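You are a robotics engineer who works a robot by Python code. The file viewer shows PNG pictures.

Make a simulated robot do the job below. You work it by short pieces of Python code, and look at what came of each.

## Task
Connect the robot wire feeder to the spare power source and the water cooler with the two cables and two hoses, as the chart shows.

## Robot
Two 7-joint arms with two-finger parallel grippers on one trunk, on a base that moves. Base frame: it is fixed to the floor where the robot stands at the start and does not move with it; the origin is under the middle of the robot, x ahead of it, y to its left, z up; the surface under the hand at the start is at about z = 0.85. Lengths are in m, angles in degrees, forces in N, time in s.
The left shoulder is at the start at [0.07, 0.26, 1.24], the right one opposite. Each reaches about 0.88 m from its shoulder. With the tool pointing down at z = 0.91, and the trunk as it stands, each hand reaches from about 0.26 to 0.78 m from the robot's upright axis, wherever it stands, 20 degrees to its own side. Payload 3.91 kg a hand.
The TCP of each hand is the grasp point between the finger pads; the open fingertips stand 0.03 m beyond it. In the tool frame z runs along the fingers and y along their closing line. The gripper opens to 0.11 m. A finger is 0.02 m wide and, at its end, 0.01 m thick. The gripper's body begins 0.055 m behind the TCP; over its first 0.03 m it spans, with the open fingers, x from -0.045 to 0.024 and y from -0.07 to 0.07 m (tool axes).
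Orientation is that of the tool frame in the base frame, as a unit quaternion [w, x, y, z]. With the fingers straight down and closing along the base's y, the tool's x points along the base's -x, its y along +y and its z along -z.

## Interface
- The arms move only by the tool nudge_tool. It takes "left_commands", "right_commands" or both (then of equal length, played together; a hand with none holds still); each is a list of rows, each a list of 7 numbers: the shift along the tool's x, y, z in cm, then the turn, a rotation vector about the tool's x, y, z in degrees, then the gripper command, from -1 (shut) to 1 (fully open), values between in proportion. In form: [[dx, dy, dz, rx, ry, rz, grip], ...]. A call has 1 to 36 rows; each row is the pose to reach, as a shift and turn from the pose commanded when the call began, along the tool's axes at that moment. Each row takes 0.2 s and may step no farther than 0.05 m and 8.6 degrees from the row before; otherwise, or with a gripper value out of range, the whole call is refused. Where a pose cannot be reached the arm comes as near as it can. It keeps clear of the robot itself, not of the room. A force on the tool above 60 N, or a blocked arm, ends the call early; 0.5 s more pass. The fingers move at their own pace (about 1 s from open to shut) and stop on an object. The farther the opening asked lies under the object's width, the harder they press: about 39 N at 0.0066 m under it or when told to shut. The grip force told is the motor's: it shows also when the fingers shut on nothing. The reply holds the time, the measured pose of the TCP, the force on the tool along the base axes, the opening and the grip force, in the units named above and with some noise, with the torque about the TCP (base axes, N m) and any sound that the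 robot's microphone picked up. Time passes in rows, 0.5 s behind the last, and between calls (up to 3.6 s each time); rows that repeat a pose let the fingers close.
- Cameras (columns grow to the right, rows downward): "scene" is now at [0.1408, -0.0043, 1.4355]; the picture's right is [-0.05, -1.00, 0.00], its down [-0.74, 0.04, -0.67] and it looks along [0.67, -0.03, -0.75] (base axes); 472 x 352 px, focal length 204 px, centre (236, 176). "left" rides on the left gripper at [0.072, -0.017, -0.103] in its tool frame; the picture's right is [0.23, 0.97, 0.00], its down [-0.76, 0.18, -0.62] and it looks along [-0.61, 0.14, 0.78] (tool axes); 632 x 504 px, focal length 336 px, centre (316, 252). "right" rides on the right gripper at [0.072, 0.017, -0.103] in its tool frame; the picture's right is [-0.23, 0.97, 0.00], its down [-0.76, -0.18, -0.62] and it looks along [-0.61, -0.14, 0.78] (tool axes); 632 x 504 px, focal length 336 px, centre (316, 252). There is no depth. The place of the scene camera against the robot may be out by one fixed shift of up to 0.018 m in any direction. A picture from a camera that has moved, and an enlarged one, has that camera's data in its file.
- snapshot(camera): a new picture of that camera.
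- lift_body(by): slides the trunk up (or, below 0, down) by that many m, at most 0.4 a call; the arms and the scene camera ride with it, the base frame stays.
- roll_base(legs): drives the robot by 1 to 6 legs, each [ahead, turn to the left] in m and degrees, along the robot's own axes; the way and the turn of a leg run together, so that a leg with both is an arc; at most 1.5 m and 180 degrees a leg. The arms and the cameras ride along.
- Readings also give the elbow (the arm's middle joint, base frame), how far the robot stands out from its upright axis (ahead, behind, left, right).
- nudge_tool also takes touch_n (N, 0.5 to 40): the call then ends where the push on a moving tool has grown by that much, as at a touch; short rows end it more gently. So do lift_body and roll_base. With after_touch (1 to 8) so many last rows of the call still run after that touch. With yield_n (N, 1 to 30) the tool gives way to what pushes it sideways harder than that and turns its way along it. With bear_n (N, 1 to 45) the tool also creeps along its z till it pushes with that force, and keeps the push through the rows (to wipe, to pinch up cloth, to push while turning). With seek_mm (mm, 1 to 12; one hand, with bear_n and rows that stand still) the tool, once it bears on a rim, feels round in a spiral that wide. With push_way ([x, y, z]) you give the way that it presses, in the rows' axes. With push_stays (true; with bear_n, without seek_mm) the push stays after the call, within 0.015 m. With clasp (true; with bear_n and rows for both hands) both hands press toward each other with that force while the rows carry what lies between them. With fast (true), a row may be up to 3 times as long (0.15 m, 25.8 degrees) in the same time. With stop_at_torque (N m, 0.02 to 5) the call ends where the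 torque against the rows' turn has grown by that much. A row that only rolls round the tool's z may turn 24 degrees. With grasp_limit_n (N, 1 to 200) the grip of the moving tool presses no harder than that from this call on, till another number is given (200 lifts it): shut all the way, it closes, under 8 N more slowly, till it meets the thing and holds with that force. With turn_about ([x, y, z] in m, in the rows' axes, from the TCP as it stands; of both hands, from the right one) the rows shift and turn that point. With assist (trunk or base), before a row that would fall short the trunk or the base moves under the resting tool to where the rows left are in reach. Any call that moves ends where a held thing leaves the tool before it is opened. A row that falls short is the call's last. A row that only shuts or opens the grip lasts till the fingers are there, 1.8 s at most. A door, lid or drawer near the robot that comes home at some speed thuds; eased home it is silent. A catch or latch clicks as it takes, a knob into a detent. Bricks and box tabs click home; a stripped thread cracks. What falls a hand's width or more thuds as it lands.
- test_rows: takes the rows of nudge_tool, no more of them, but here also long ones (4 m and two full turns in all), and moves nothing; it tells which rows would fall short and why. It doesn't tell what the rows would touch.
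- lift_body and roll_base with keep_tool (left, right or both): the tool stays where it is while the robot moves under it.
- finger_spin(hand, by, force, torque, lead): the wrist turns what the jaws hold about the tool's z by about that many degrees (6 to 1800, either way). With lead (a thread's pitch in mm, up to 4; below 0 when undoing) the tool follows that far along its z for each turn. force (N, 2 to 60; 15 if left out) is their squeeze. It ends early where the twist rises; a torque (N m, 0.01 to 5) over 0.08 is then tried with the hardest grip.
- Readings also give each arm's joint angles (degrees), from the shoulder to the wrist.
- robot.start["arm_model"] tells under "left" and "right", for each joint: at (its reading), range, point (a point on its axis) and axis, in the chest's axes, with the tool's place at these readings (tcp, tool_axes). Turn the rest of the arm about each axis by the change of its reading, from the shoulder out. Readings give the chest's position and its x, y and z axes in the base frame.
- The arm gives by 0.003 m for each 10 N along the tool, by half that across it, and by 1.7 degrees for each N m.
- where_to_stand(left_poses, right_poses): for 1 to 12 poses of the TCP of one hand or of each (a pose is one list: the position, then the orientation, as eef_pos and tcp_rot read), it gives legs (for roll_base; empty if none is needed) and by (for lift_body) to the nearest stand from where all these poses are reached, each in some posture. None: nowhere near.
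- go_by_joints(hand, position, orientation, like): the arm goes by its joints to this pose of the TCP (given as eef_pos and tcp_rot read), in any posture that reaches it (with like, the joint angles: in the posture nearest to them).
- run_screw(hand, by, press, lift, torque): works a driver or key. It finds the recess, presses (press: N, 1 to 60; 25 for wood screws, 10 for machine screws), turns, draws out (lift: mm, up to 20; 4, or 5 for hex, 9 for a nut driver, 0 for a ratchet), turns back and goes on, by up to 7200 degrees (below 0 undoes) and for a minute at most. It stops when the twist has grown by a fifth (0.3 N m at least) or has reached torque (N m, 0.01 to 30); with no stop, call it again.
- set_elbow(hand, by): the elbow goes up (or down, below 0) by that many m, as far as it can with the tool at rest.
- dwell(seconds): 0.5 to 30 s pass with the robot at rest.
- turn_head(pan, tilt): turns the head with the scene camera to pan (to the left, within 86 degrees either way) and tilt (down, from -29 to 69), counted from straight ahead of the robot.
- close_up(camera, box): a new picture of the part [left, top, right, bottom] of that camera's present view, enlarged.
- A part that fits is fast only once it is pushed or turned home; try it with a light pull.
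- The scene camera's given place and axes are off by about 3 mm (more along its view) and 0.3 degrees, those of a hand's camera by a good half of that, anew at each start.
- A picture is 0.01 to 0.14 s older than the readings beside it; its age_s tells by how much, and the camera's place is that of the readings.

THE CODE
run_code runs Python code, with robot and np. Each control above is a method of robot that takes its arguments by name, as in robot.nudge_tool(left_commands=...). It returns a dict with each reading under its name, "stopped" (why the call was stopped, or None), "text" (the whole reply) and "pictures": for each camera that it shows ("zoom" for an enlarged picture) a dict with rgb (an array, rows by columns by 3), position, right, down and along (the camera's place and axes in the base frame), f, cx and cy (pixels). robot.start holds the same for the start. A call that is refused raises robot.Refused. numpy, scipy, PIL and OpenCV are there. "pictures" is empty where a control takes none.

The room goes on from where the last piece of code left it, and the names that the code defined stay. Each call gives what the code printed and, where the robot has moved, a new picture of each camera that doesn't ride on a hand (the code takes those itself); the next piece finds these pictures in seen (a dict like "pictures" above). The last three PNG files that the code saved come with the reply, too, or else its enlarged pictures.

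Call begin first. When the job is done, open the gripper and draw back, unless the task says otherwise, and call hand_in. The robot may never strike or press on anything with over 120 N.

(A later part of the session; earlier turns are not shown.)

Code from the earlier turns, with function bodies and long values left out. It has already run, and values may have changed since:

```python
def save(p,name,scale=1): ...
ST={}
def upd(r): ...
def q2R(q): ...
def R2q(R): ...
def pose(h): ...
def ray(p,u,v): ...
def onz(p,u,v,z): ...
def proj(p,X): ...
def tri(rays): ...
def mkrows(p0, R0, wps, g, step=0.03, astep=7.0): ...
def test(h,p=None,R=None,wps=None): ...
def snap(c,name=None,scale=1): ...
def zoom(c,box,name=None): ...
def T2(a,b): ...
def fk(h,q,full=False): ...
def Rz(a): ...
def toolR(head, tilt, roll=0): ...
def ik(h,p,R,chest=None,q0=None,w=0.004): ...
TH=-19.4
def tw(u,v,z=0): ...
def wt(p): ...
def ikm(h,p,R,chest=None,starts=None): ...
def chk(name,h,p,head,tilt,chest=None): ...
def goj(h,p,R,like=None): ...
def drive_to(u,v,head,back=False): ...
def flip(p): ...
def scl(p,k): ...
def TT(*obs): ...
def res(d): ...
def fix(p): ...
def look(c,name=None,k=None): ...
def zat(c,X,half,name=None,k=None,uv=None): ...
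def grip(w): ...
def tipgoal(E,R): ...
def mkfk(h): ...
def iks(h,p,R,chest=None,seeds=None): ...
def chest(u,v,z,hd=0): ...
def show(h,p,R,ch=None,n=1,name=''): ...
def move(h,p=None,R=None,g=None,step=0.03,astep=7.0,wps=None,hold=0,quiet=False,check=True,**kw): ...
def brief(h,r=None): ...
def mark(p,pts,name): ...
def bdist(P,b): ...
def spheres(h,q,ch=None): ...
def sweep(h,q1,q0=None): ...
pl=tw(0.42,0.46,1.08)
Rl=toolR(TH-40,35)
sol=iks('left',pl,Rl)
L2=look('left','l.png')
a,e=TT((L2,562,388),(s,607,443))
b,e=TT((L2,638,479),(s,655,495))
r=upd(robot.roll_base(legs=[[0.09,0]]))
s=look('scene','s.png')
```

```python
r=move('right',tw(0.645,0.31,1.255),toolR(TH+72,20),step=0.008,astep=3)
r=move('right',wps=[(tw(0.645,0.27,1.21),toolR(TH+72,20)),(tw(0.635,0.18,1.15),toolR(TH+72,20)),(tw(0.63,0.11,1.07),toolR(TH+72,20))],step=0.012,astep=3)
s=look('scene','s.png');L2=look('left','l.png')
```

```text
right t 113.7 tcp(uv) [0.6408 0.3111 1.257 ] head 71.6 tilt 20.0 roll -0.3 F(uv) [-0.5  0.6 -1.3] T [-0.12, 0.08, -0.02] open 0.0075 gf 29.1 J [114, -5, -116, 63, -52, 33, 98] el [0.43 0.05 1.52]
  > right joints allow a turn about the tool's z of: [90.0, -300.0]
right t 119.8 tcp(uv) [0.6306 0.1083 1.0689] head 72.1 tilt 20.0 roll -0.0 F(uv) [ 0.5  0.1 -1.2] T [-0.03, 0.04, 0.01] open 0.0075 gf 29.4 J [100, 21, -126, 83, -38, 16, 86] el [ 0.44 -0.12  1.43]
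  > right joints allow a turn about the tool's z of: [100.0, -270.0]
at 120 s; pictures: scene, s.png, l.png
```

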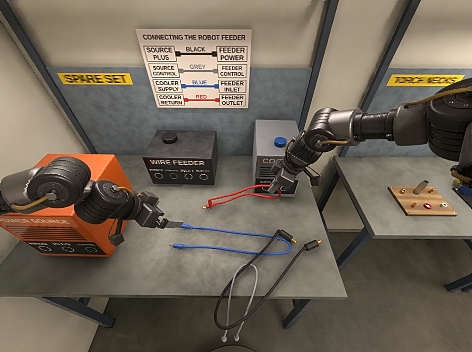

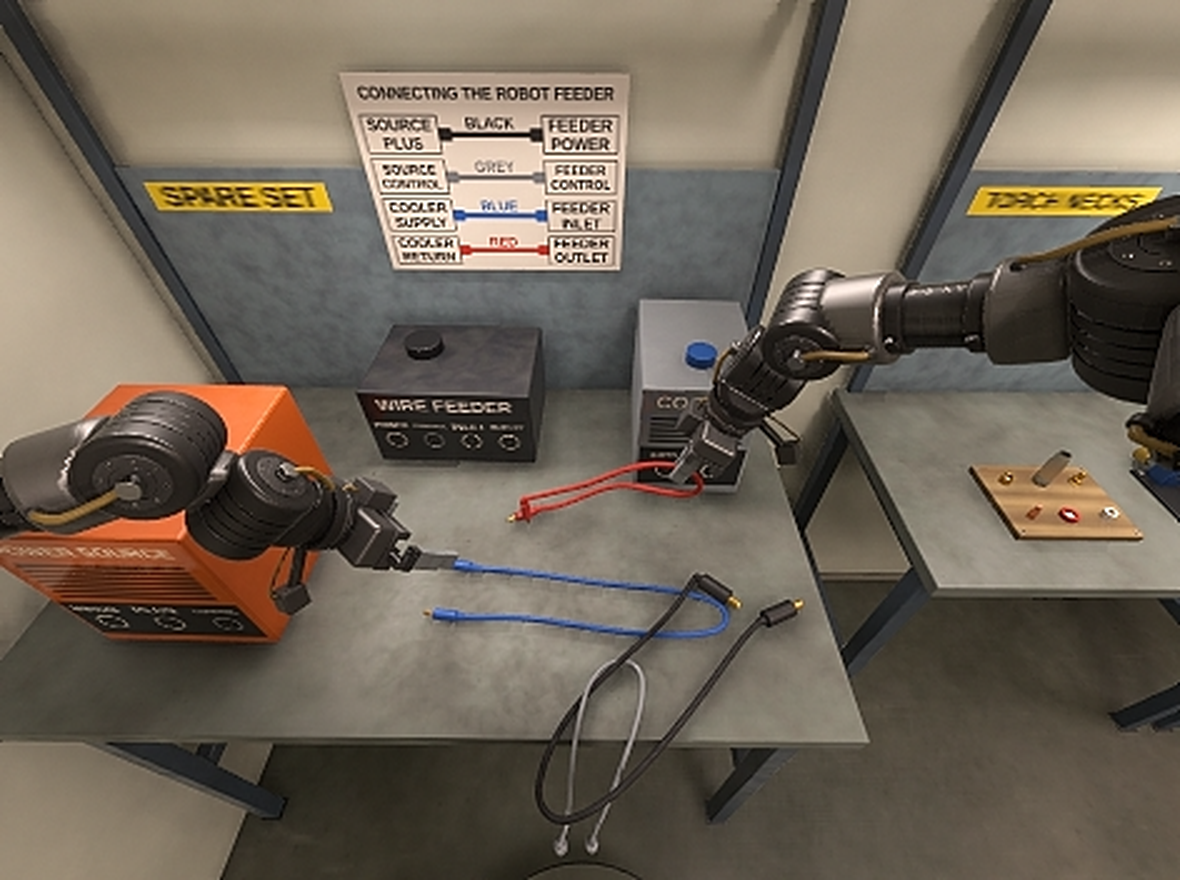

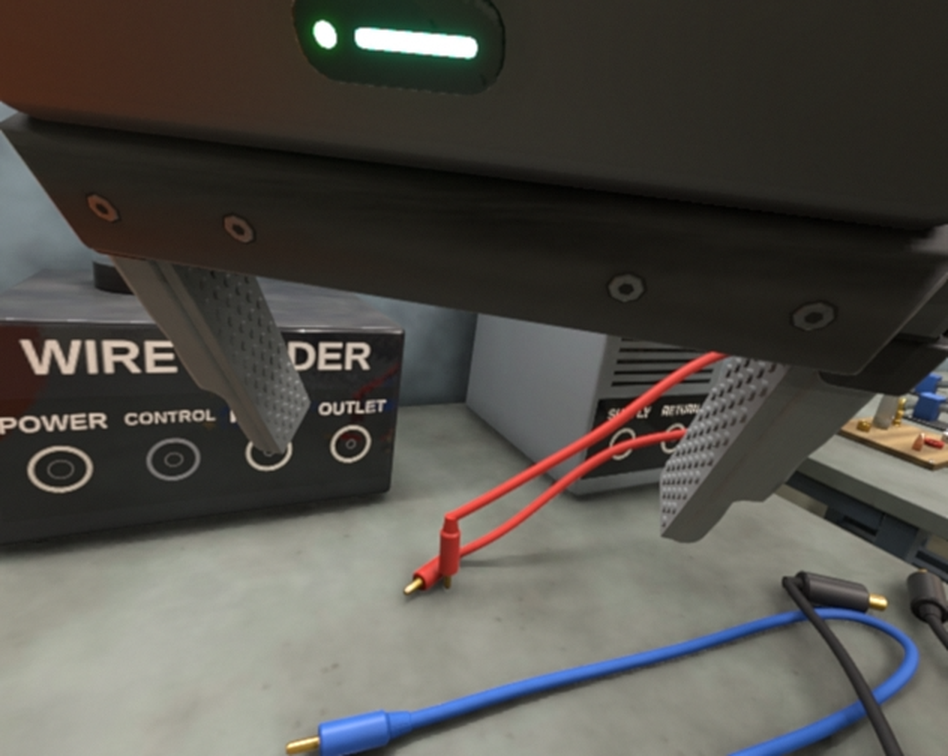

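```python
r=move('right',wps=[(tw(0.63,0.06,1.02),toolR(TH+72,20,-10)),(tw(0.625,0.02,0.93),toolR(TH+72,20,-25))],step=0.008,astep=3)
s=zat('scene',tw(0.62,0.2,0.88),90,'s.png');L2=look('left','l.png')
```

```text
right t 125.1 tcp(uv) [0.6257 0.0196 0.9311] head 72.3 tilt 21.8 roll -24.9 F(uv) [-0.4 -0.4 -1. ] T [0.02, -0.03, 0.04] open 0.0075 gf 29.1 J [80, 33, -123, 87, -22, -22, 60] el [ 0.4  -0.19  1.31]
  > right joints allow a turn about the tool's z of: [240.0, -240.0]
at 125 s; pictures: scene, s.png, l.png
```

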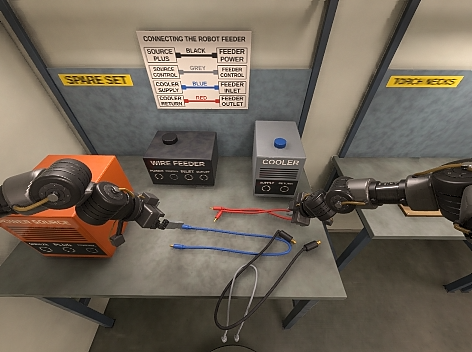

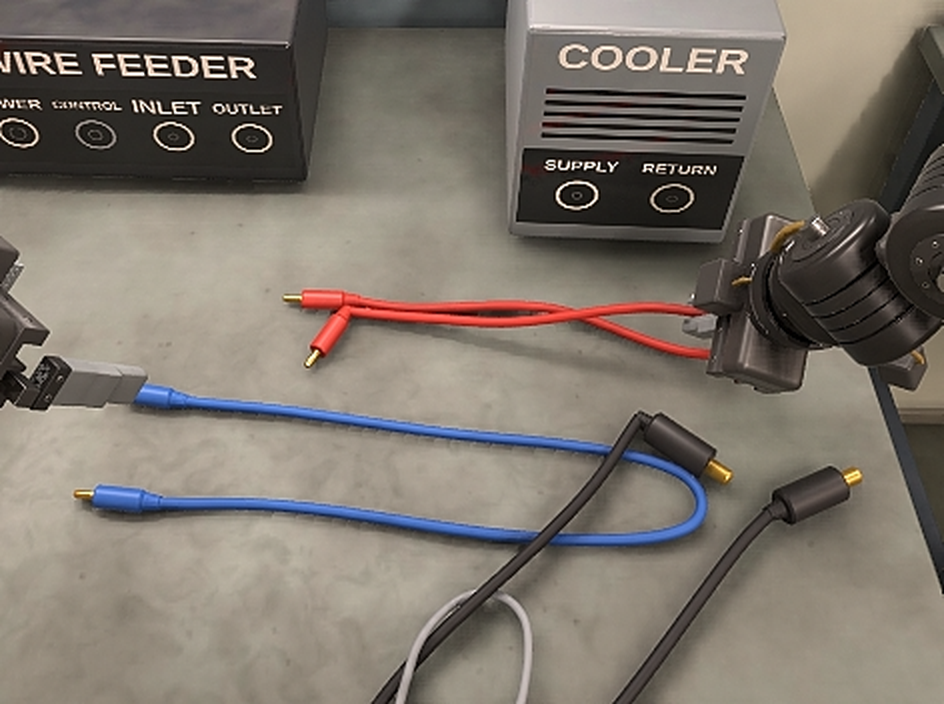

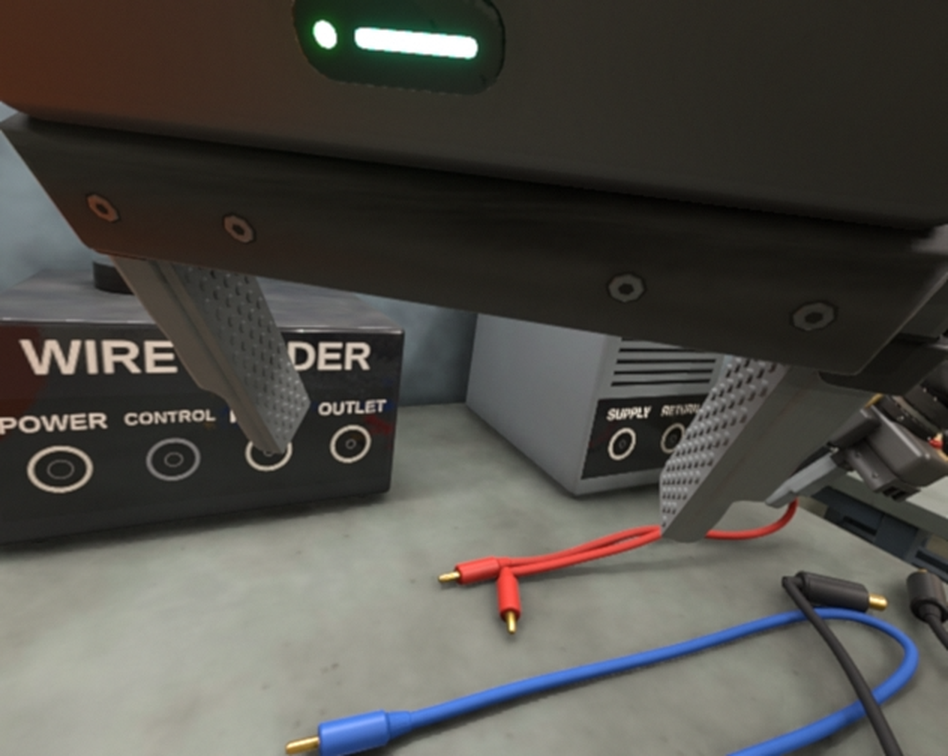

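```python
r=move('right',tw(0.64,0.005,0.905),toolR(TH+75,20,-25),step=0.006,astep=3,touch_n=5)
r=move('right',g=grip(0.035),hold=2)
p,R=pose('right')
r=move('right',p-R[:,2]*0.10,R,step=0.015)
s=zat('scene',tw(0.62,0.2,0.88),90,'s.png');R2=look('right','r.png')
```

```text
right t 127.3 tcp(uv) [0.6375 0.0062 0.9094] head 74.5 tilt 22.0 roll -25.2 F(uv) [ 0.5 -1.2  3.4] T [-0.02, 0.01, -0.01] open 0.0075 gf 29.2 J [77, 33, -123, 81, -19, -17, 55] el [ 0.4  -0.19  1.29]
  STOPPED: stopped in row 6 (right hand): the force on the tool changed by as much as was asked; the commanded pose now lies on the row's line, as far along as the tool got
  > right joints allow a turn about the tool's z of: [260.0, -240.0]
  > stopped in row 6 (right hand): the force on the tool changed by as much as was asked; the commanded pose now lies on the row's line, as far along as the tool got
right t 128.6 tcp(uv) [0.6378 0.0061 0.9092] head 74.5 tilt 22.0 roll -25.2 F(uv) [-0.5  0.   0.6] T [0.02, 0.0, 0.05] open 0.0353 gf 0.5 J [77, 33, -123, 81, -18, -17, 55] el [ 0.4  -0.19  1.29]
  > left_mean force: [0.06, 0.08, 0.02]
  > right_mean force: [0.44, -0.26, 1.49]
  > right joints allow a turn about the tool's z of: [260.0, -240.0]
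right t 130.6 tcp(uv) [ 0.5919 -0.015   0.9925] head 74.5 tilt 22.0 roll -25.2 F(uv) [-0.4  0.5  0.2] T [-0.02, 0.01, 0.04] open 0.0353 gf 0.0 J [87, 44, -123, 102, -27, -24, 59] el [ 0.38 -0.25  1.35]
  > right joints allow a turn about the tool's z of: [120.0, -240.0]
at 131 s; pictures: scene, s.png, r.png
```

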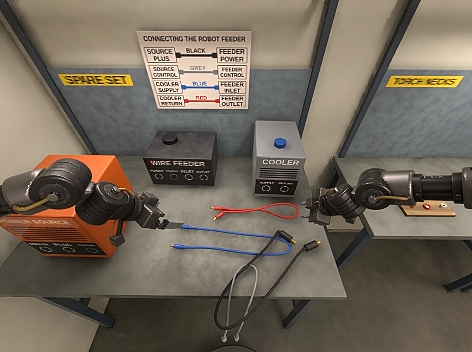

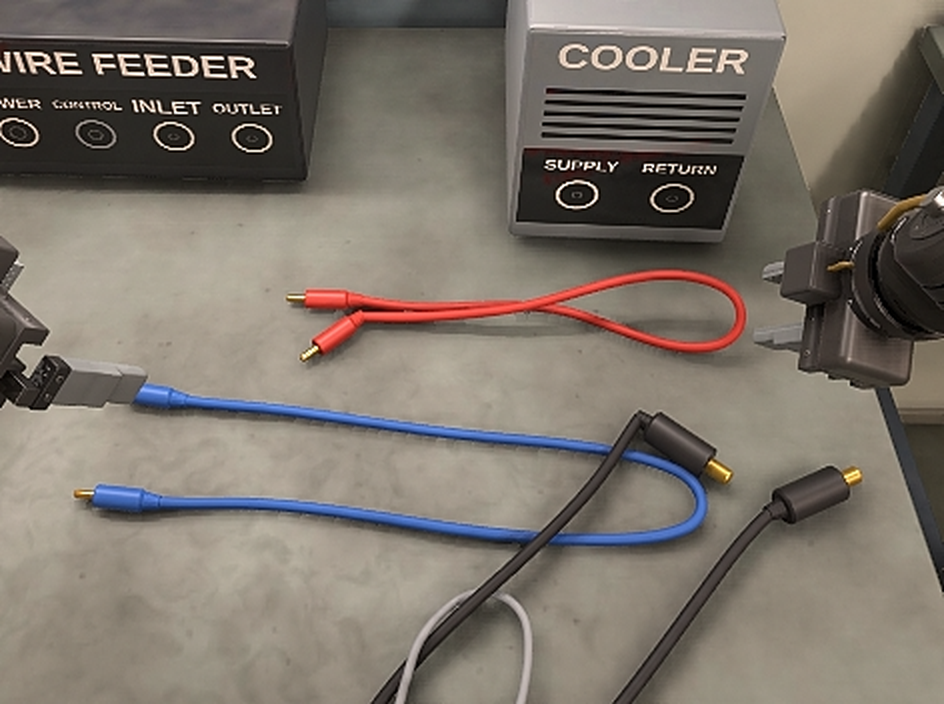

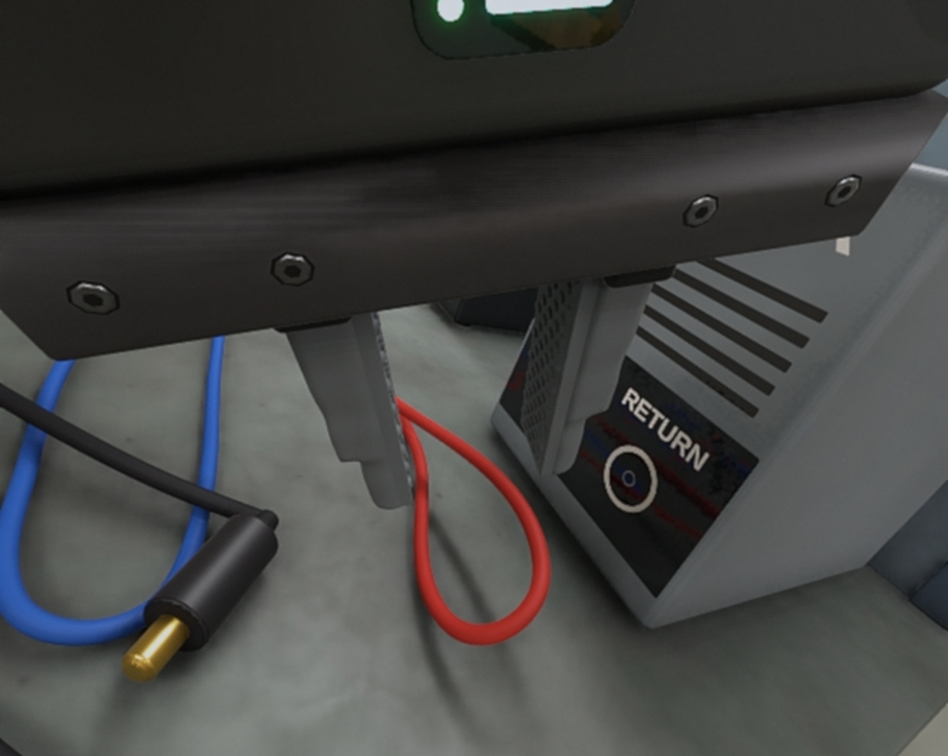

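```python
s=zat('scene',tw(0.38,0.18,0.85),60,'s.png')
for u0 in(-0.08,-0.16):
    ch=chest(u0,0.25,1.39);print(u0)
    show('left',tw(0.33,0.25,0.88),toolR(TH+0,10),ch)
    show('left',tw(0.33,0.25,0.88),toolR(TH-10,0),ch)
    show('left',tw(0.42,0.36,1.08),toolR(TH,20),ch)
    show('left',tw(0.52,0.56,1.0),toolR(TH,20),ch)
    show('right',tw(0.44,0.04,0.88),toolR(TH-45,10),ch)
    show('right',tw(0.44,0.04,0.88),toolR(TH+135,10),ch)
```

```text
-0.08
 left m7 [ 11.  -4. -40.  94. -20. -97.  59.] el [0.08 0.47 1.02] n 31
 left m11 [  64.   -1. -104.   81.  -72.  -23.  161.] el [0.33 0.47 1.22] n 18
 left m7 [ 113.    1. -140.  116.  -42.  -16. -164.] el [0.35 0.5  1.52] n 5
 left m32 [  86.   39. -113.   91.  -52.  -19.  139.] el [0.3  0.73 1.36] n 39
 right m7 [  70.   21. -108.   81.  -65.  -24. -165.] el [ 0.33 -0.12  1.26] n 35
 right m29 [  75.   22. -118.   72.  -53.    6.    8.] el [ 0.34 -0.12  1.28] n 31
-0.16
 left m12 [ 59.  -0. -92.  69. -72. -37. 154.] el [0.23 0.48 1.2 ] n 29
 left m9 [ 62.  -3. -92.  59. -74. -23. 139.] el [0.24 0.46 1.21] n 13
 left m5 [ 88.  16. -99.  94. -77. -22. 167.] el [0.28 0.58 1.37] n 14
 left m34 [  85.   30. -112.   68.  -50.   -8.  130.] el [0.25 0.67 1.35] n 44
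 right m18 [ 37.   6. -17.  57. -60. -82. 116.] el [ 0.16 -0.04  1.11] n 43
 right m21 [  73.    9. -122.   39.  -56.   24.   -6.] el [ 0.27 -0.04  1.27] n 56
at 131 s; pictures: s.png
```

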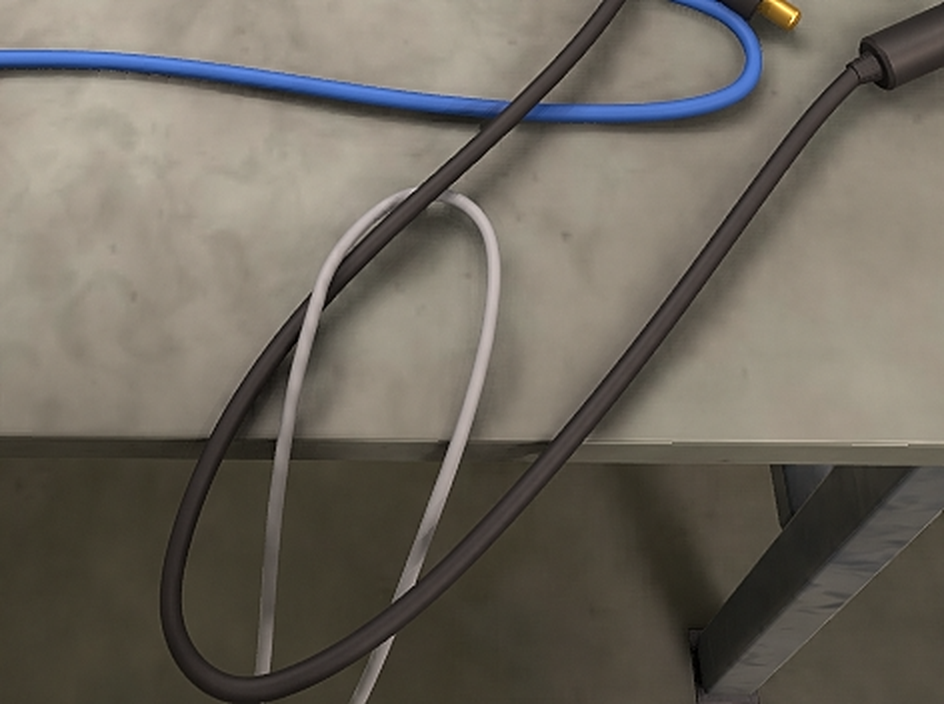

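```python
Sg=s
for n,uv in(('g0',(300,365)),('g1',(287,440)),('g2',(278,500)),('bf',(220,440)),('bn1',(690,285)),('bn2',(730,228)),('bn3',(770,165))): print(n,wt(onz(Sg,*uv,0.857)))
r=move('right',tw(0.56,-0.02,1.05),toolR(TH+90,15))
r=upd(robot.roll_base(legs=[[-0.11,0]])); brief('right',r); print(ST['robot x, y, heading'])
Rl=toolR(TH+175,-10); pl=tw(0.335,0.25,1.0)
sol=iks('left',pl,Rl); print(sol[0]); sweep('left',sol[0][1])
show('left',tw(0.33,0.25,0.88),Rl);show('left',tw(0.42,0.36,1.08),Rl);show('left',tw(0.52,0.54,1.0),Rl)
```

```text
g0 [0.3722 0.2525 0.857 ]
g1 [0.3441 0.2572 0.857 ]
g2 [0.3228 0.2602 0.857 ]
bf [0.3439 0.2845 0.857 ]
bn1 [0.4056 0.0841 0.857 ]
bn2 [0.4298 0.0627 0.857 ]
bn3 [0.458  0.0398 0.857 ]
right t 132.7 tcp(uv) [ 0.5584 -0.0195  1.0497] head 90.0 tilt 15.2 roll 0.2 F(uv) [-0.4 -0.4  0.2] T [0.0, 0.0, 0.0] open 0.0353 gf 0.0 J [100, 38, -125, 94, -48, 14, 58] el [ 0.39 -0.22  1.42]
  > right joints allow a turn about the tool's z of: [120.0, -230.0]
right t 134.6 tcp(uv) [ 0.4523 -0.0206  1.0495] head 90.0 tilt 15.3 roll 0.3 F(uv) [-0.9 -0.   0.2] T [0.02, 0.02, 0.05] open 0.0353 gf 0.1 J [100, 38, -125, 94, -48, 14, 58] el [ 0.28 -0.22  1.42]
[-0.0112, 0.269, -18.8]
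(np.float64(8.921728037562723), array([  87.2556,   -3.0783, -111.5679,  102.6751,  -71.3821,  -17.2524,
          9.9022]), array([0.4805, 0.3225, 1.348 ]))
{'source': 0.117, 'feeder': 0.345, 'cooler': 0.338, 'table': 0.115, 'wall': 0.25, 'back': 0.565} tcp box [0.34 0.25 0.98] [0.41 0.45 1.06]
 left m12 [  65.   -0. -104.   86.  -72.  -34.  -11.] el [0.31 0.48 1.21] n 41
 left m24 [ 104.   12. -120.  105.  -60.   -4.   -4.] el [0.34 0.57 1.45] n 30
 left m26 [  89.   30. -115.   79.  -58.   -3.  -46.] el [0.31 0.68 1.36] n 31
at 135 s; pictures: scene
```

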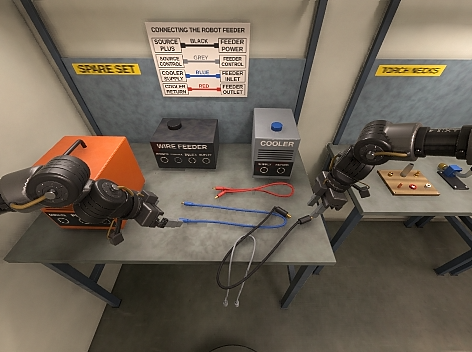

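```python
Rl=toolR(TH+172,-10); pl=tw(0.34,0.26,0.98)
sol=iks('left',pl,Rl)
r=goj('left',pl,Rl,sol[0][1])
r=move('left',g=grip(0.016))
Rr=toolR(TH+140,15)
r=move('right',tw(0.445,0.035,0.95),Rr,g=grip(0.03))
L2=look('left','l.png');R2=look('right','r.png')
```

```text
left t 137.2 tcp(uv) [0.3398 0.2601 0.9811] head 172.0 tilt -10.2 roll 0.0 F(uv) [ 0.5 -0.8  0.8] T [-0.01, 0.0, 0.01] open 0.1101 gf 0.1 J [83, 0, -110, 100, -72, -21, 2] el [0.34 0.48 1.32]
left t 138.4 tcp(uv) [0.3394 0.2596 0.9807] head 172.0 tilt -10.0 roll 0.0 F(uv) [-0.7  0.3 -0.1] T [0.02, 0.04, -0.01] open 0.0156 gf 0.0 J [83, 0, -110, 100, -72, -21, 2] el [0.34 0.48 1.32]
  > left_mean force: [0.12, -0.04, -0.06]
  > right_mean force: [0.13, 0.09, -0.03]
  > left joints allow a turn about the tool's z of: [190.0, -170.0]
right t 140.6 tcp(uv) [0.4466 0.0344 0.95  ] head 139.6 tilt 15.1 roll -0.1 F(uv) [-0.4  0.1  0.1] T [-0.01, 0.02, 0.01] open 0.0301 gf 0.1 J [89, 22, -127, 76, -51, 22, 8] el [ 0.33 -0.12  1.34]
  > right joints allow a turn about the tool's z of: [180.0, -190.0]
at 141 s; pictures: scene, l.png, r.png
```

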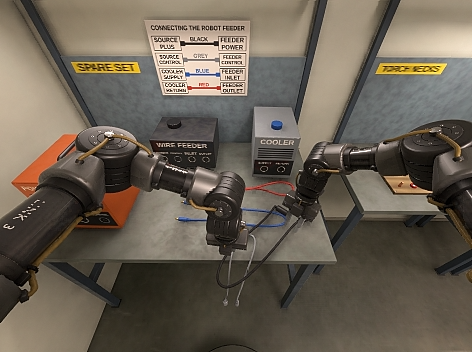

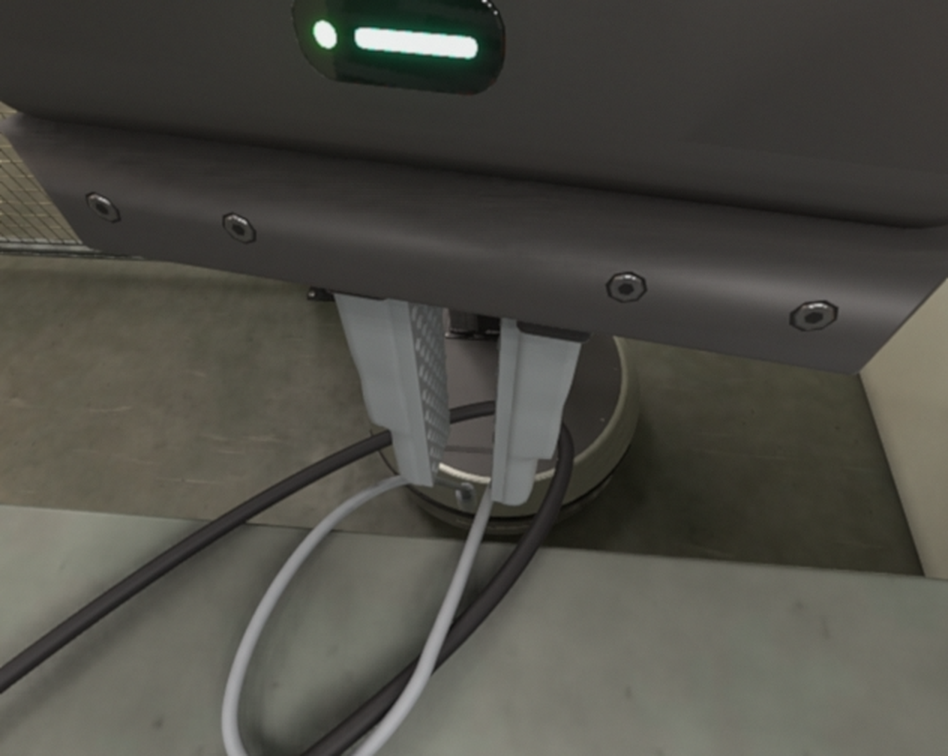

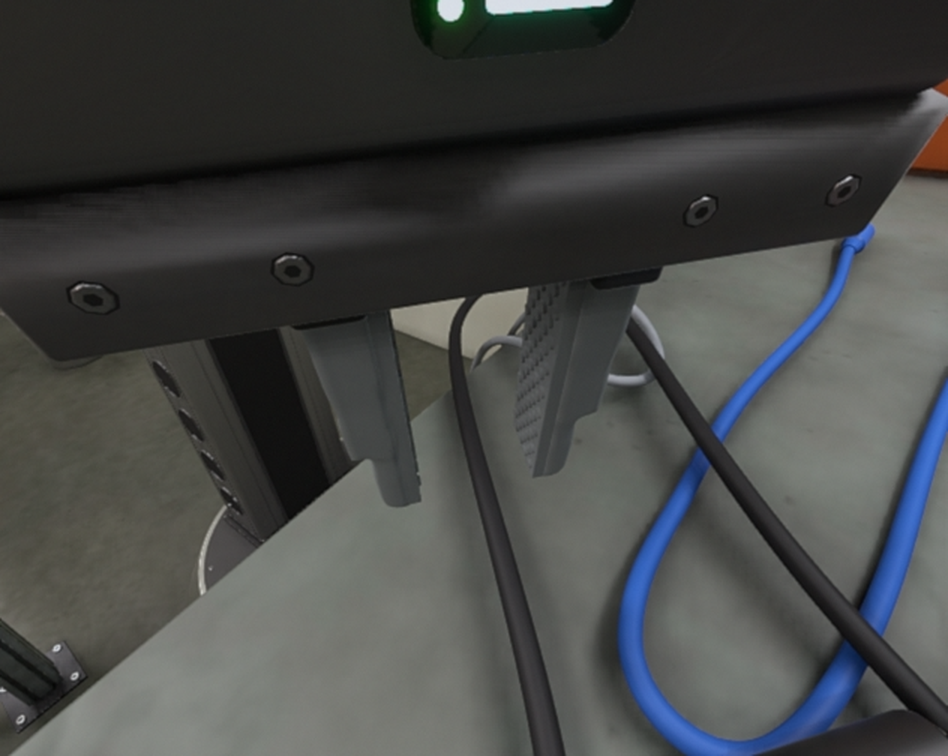

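```python
for z in(0.855,0.865): print([wt(onz(R2,*uv,z)) for uv in((497,540),(518,610),(537,690))])
for z in(0.855,0.865): print([wt(onz(L2,*uv,z)) for uv in((484,505),(473,540),(458,585),(438,635))],wt(onz(L2,530,545,z)))
print('edge',wt(onz(L2,100,511,0.85)),wt(onz(L2,850,571,0.85)))
```

```text
[array([0.4331, 0.0611, 0.855 ]), array([0.4564, 0.0411, 0.855 ]), array([0.4759, 0.0223, 0.855 ])]
[array([0.4374, 0.0555, 0.865 ]), array([0.4594, 0.0366, 0.865 ]), array([0.4779, 0.0189, 0.865 ])]
[array([0.3333, 0.2592, 0.855 ]), array([0.3499, 0.2554, 0.855 ]), array([0.3697, 0.2504, 0.855 ]), array([0.3901, 0.244 , 0.855 ])] [0.35   0.2817 0.855 ]
[array([0.3359, 0.2597, 0.865 ]), array([0.3518, 0.256 , 0.865 ]), array([0.3708, 0.2512, 0.865 ]), array([0.3904, 0.245 , 0.865 ])] [0.3519 0.2811 0.865 ]
edge [0.3495 0.0681 0.85  ] [0.3491 0.4243 0.85  ]
at 141 s; pictures: none, as the robot has not moved
```

```python
Rr=toolR(TH+139,15)
E=tw(0.445,0.050,0.872)
r=move('right',tipgoal(E,Rr),Rr,step=0.012)
r=move('right',tipgoal(E-[0,0,0.03],Rr),Rr,step=0.001,touch_n=3)
p,R=pose('right'); print('tip centre',wt(p+0.03*R[:,2]),'rear corner',wt(p+0.03*R[:,2]+0.01*R[:,0]))
R2=look('right','r.png')
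```

```text
right t 142.8 tcp(uv) [0.4512 0.0451 0.9014] head 139.4 tilt 14.7 roll -0.2 F(uv) [ 0.7 -0.4 -0.1] T [0.01, 0.02, -0.04] open 0.0301 gf 0.1 J [82, 18, -126, 67, -50, 21, 5] el [ 0.33 -0.1   1.3 ]
  > right joints allow a turn about the tool's z of: [190.0, -190.0]
right t 148.2 tcp(uv) [0.4494 0.0458 0.8812] head 139.2 tilt 15.1 roll 0.1 F(uv) [ 0.8  0.7 -0.2] T [-0.03, 0.03, 0.0] open 0.0301 gf 0.0 J [79, 17, -126, 63, -49, 22, 4] el [ 0.33 -0.09  1.28]
  STOPPED: stopped in row 24 (right hand): the force on the tool changed by as much as was asked; the commanded pose now lies on the row's line, as far along as the tool got
  > right joints allow a turn about the tool's z of: [190.0, -190.0]
  > stopped in row 24 (right hand): the force on the tool changed by as much as was asked; the commanded pose now lies on the row's line, as far along as the tool got
tip centre [0.4435 0.0508 0.8522] rear corner [0.4508 0.0445 0.8496]
at 148 s; pictures: scene, r.png
```

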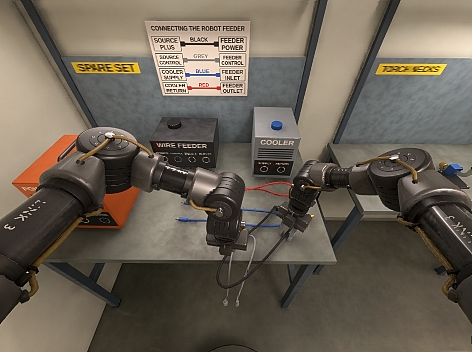

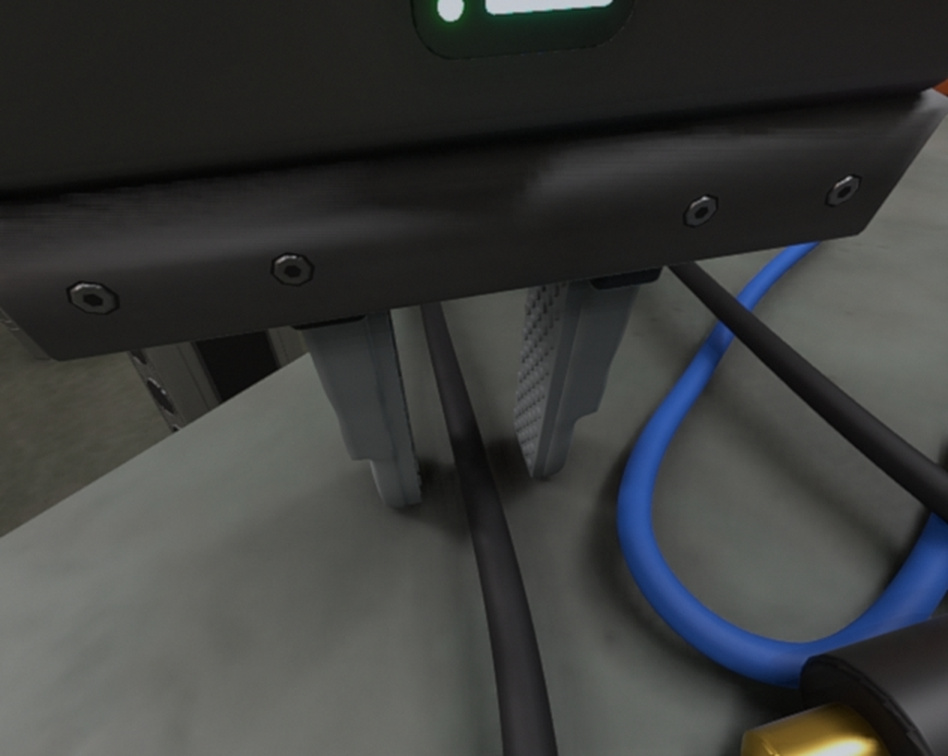

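```python
p,R=pose('right'); r=move('right',p+[0,0,0.001],R,quiet=True)
r=move('right',g=-1,grasp_limit_n=20,hold=2)
Rl=toolR(TH+168,-10)
E=tw(0.332,0.2585,0.875)
r=move('left',tipgoal(E,Rl),Rl,step=0.015)
L2=look('left','l.png')
```

```text
right t 150.5 tcp(uv) [0.4504 0.044  0.8823] head 139.3 tilt 15.2 roll 0.2 F(uv) [-0.1 -0.4 -0.2] T [0.01, -0.01, 0.04] open 0.0082 gf 19.4 J [80, 17, -126, 63, -50, 22, 4] el [ 0.33 -0.1   1.29]
  > left_mean force: [0.04, 0.13, -0.25]
  > right_mean force: [-0.09, -0.17, 0.03]
  > right joints allow a turn about the tool's z of: [190.0, -190.0]
left t 152.2 tcp(uv) [0.3271 0.2604 0.9052] head 168.0 tilt -9.8 roll -0.0 F(uv) [-0.5 -0.7 -1. ] T [-0.01, -0.04, 0.02] open 0.0156 gf 0.1 J [77, -2, -117, 95, -64, -25, -7] el [0.33 0.47 1.27]
  > left joints allow a turn about the tool's z of: [180.0, -190.0]
at 152 s; pictures: scene, l.png
```

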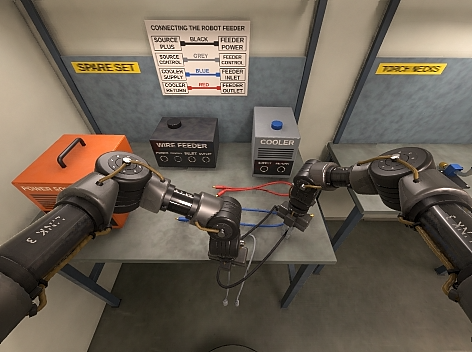

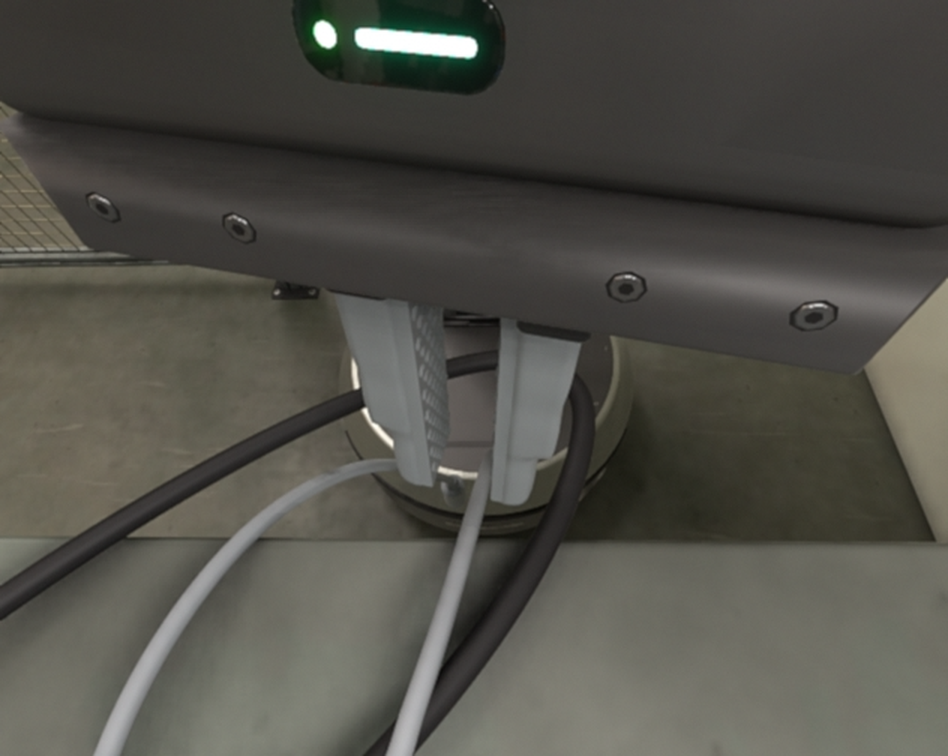

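```python
for z in(0.848,0.856): print([wt(onz(L2,*uv,z)) for uv in((485,470),(478,510),(469,540))])
print('edge',wt(onz(L2,300,540,0.85)))
E=tw(0.333,0.2585,0.843)
r=move('left',tipgoal(E,Rl),Rl,step=0.004,touch_n=3)
L2=look('left','l.png')
```

```text
[array([0.3251, 0.26  , 0.848 ]), array([0.3391, 0.2577, 0.848 ]), array([0.3489, 0.2549, 0.848 ])]
[array([0.3278, 0.2602, 0.856 ]), array([0.3411, 0.258 , 0.856 ]), array([0.3505, 0.2553, 0.856 ])]
edge [0.3497 0.1996 0.85  ]
left t 154.4 tcp(uv) [0.3286 0.2585 0.8722] head 168.0 tilt -9.8 roll -0.0 F(uv) [0.3 0.6 0.4] T [0.03, 0.01, -0.02] open 0.0156 gf 0.1 J [73, -2, -119, 90, -60, -26, -11] el [0.32 0.47 1.25]
  > left joints allow a turn about the tool's z of: [170.0, -200.0]
at 155 s; pictures: scene, l.png
```

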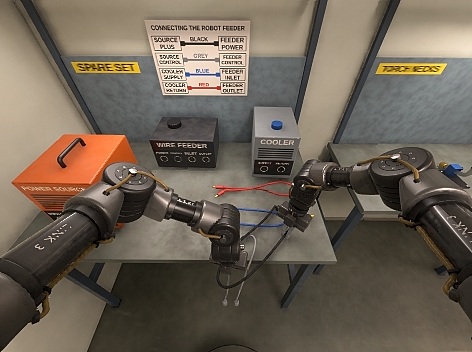

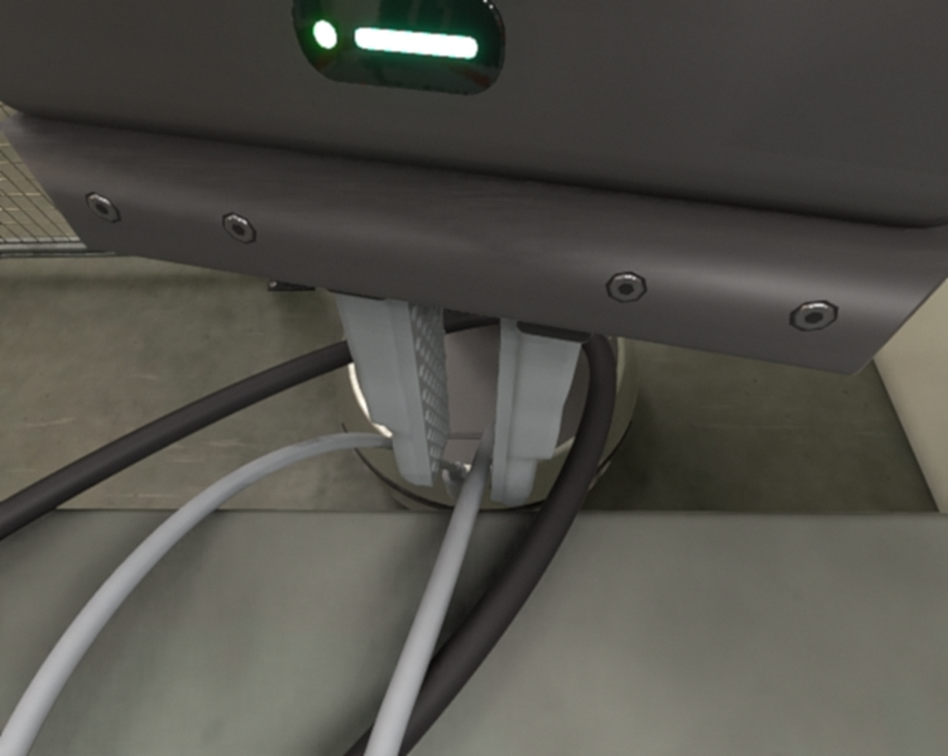

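```python
E=tw(0.333,0.2585,0.836)
r=move('left',tipgoal(E,Rl),Rl,step=0.003,touch_n=3,quiet=True)
r=move('left',g=-1,grasp_limit_n=20,hold=2)
p,R=pose('left')
r=move('left',p+tw(0.01,0.0,0.06),Rl,step=0.01)
L2=look('left','l.png');R2=look('right','r.png')
```

```text
left t 157.5 tcp(uv) [0.3269 0.26   0.866 ] head 168.0 tilt -10.3 roll 0.2 F(uv) [ 0.1  0.7 -0.3] T [-0.01, 0.02, 0.01] open 0.0052 gf 20.4 J [73, -2, -120, 89, -58, -27, -12] el [0.33 0.47 1.24]
  > left_mean force: [-0.13, 0.18, 0.11]
  > right_mean force: [0.03, 0.14, -0.08]
  > left joints allow a turn about the tool's z of: [170.0, -200.0]
left t 159.6 tcp(uv) [0.3373 0.259  0.9264] head 168.0 tilt -10.2 roll -0.2 F(uv) [-0.2 -0.2 -1.5] T [0.02, 0.07, -0.01] open 0.0052 gf 20.4 J [79, -1, -115, 96, -65, -23, -6] el [0.34 0.47 1.29]
  > left joints allow a turn about the tool's z of: [180.0, -180.0]
at 161 s; pictures: scene, l.png, r.png
```

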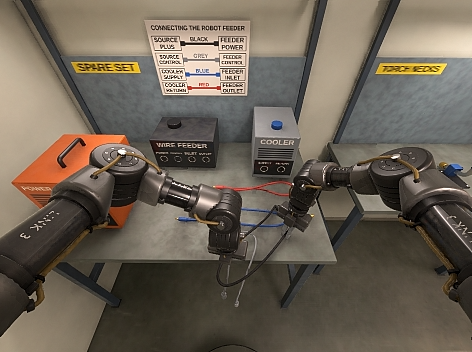

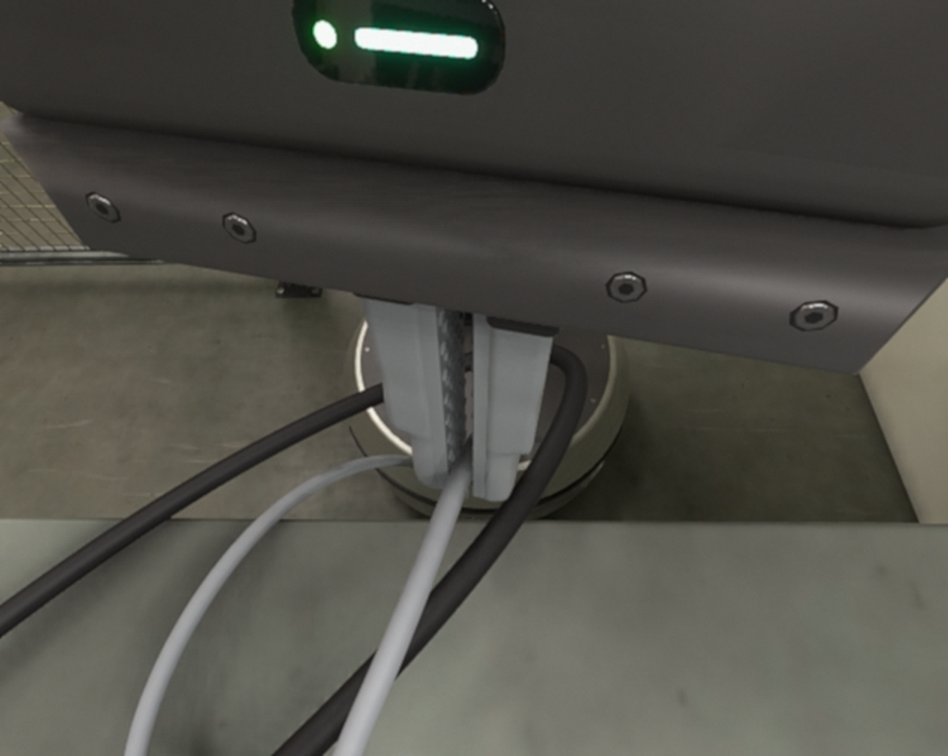

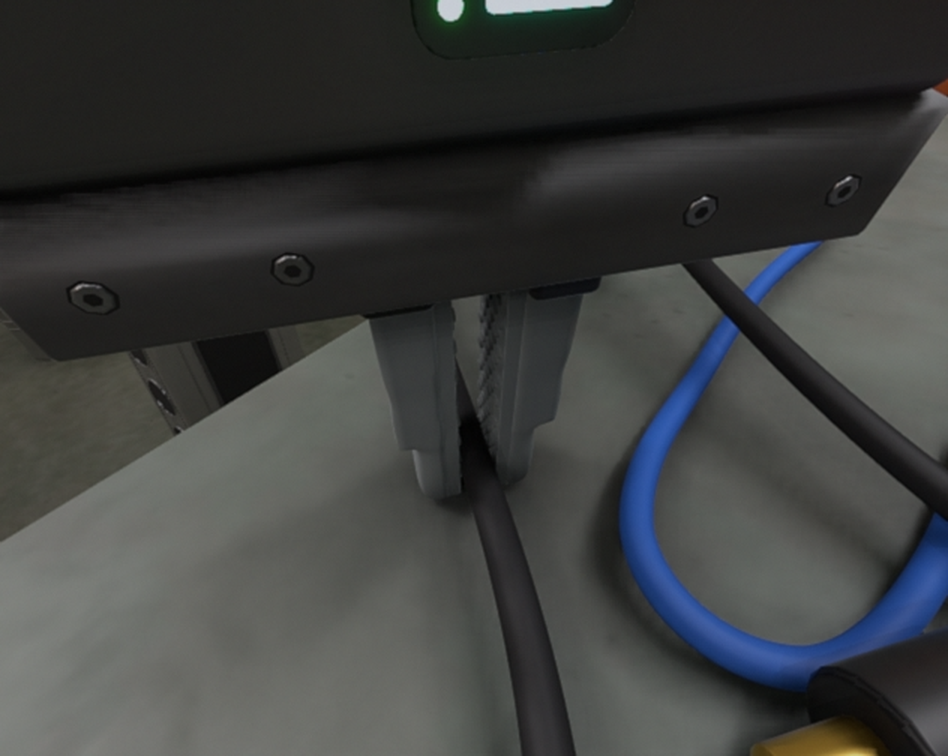

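```python
r=move('left',tw(0.47,0.30,1.06),Rl,step=0.01,touch_n=6)
L2=look('left','l.png'); s=zat('scene',tw(0.42,0.25,0.88),90,'s.png')
```

```text
left t 169.1 tcp(uv) [0.4698 0.2994 1.0585] head 168.1 tilt -10.2 roll -0.3 F(uv) [-1.   0.4 -0.2] T [0.03, 0.02, -0.01] open 0.0052 gf 20.9 J [94, 5, -109, 84, -68, -3, -23] el [0.35 0.52 1.39]
  > left joints allow a turn about the tool's z of: [160.0, -200.0]
at 171 s; pictures: scene, l.png, s.png
```

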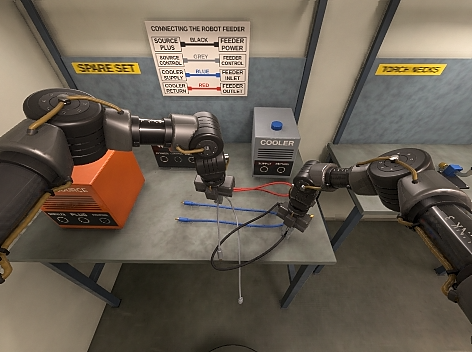

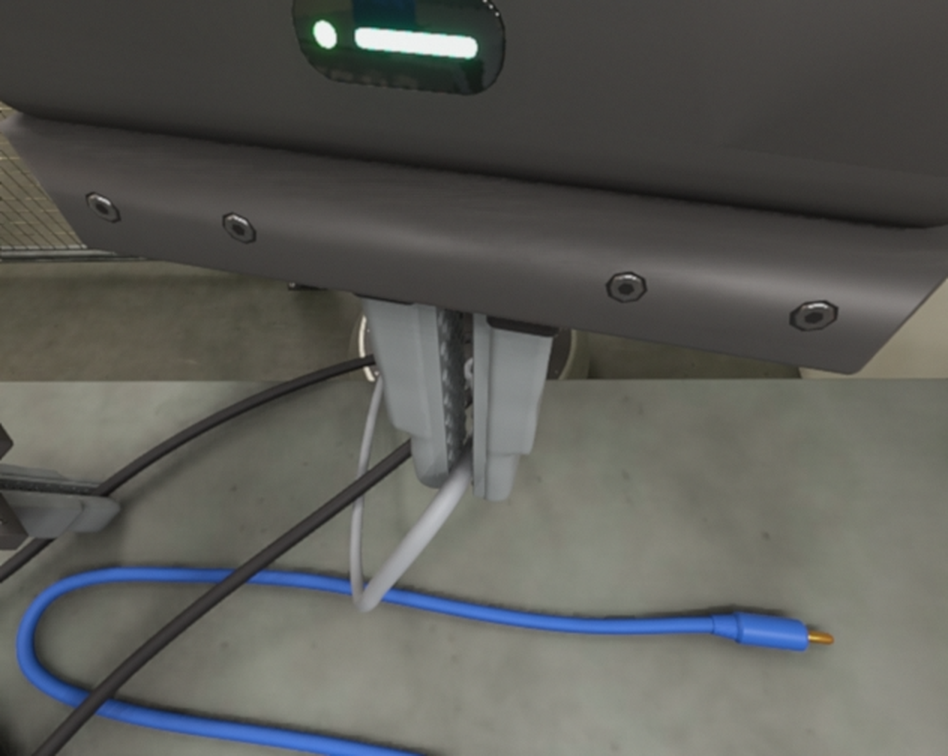

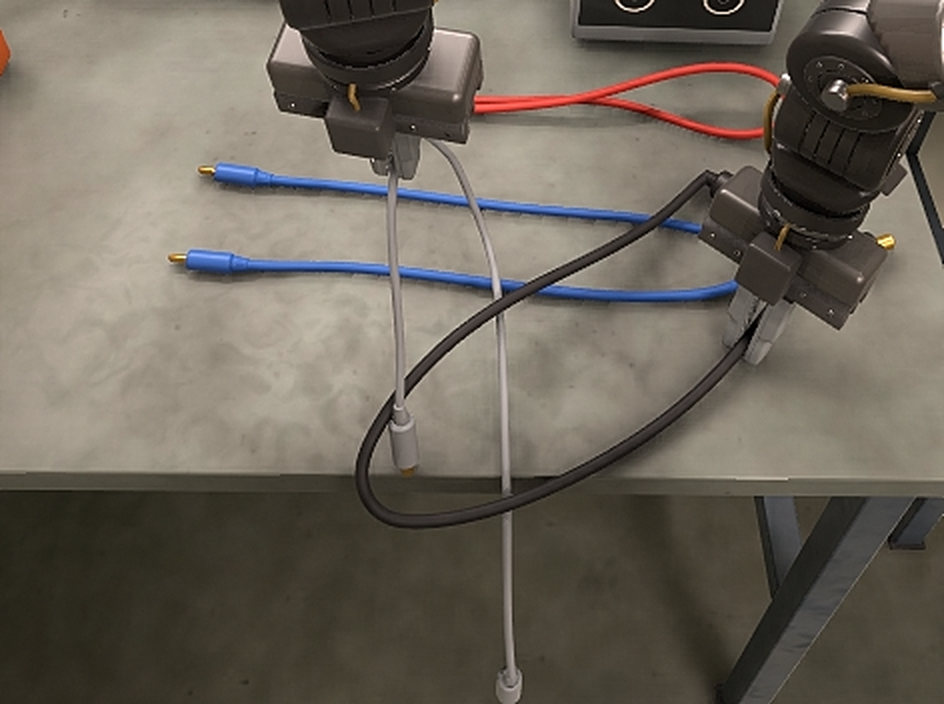

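```python
r=move('left',wps=[(tw(0.50,0.35,1.11),Rl),(tw(0.62,0.50,1.10),toolR(TH+180,-20))],step=0.01,touch_n=6)
L2=look('left','l.png'); s=zat('scene',tw(0.46,0.32,0.88),100,'s.png')
```

```text
left t 183.6 tcp(uv) [0.621  0.5009 1.0966] head 179.8 tilt -19.8 roll 0.2 F(uv) [-1.   0.3 -0.1] T [0.0, 0.01, -0.01] open 0.0052 gf 21.0 J [97, 20, -114, 62, -59, 3, -45] el [0.33 0.61 1.41]
  > left joints allow a turn about the tool's z of: [140.0, -240.0]
at 185 s; pictures: scene, l.png, s.png
```

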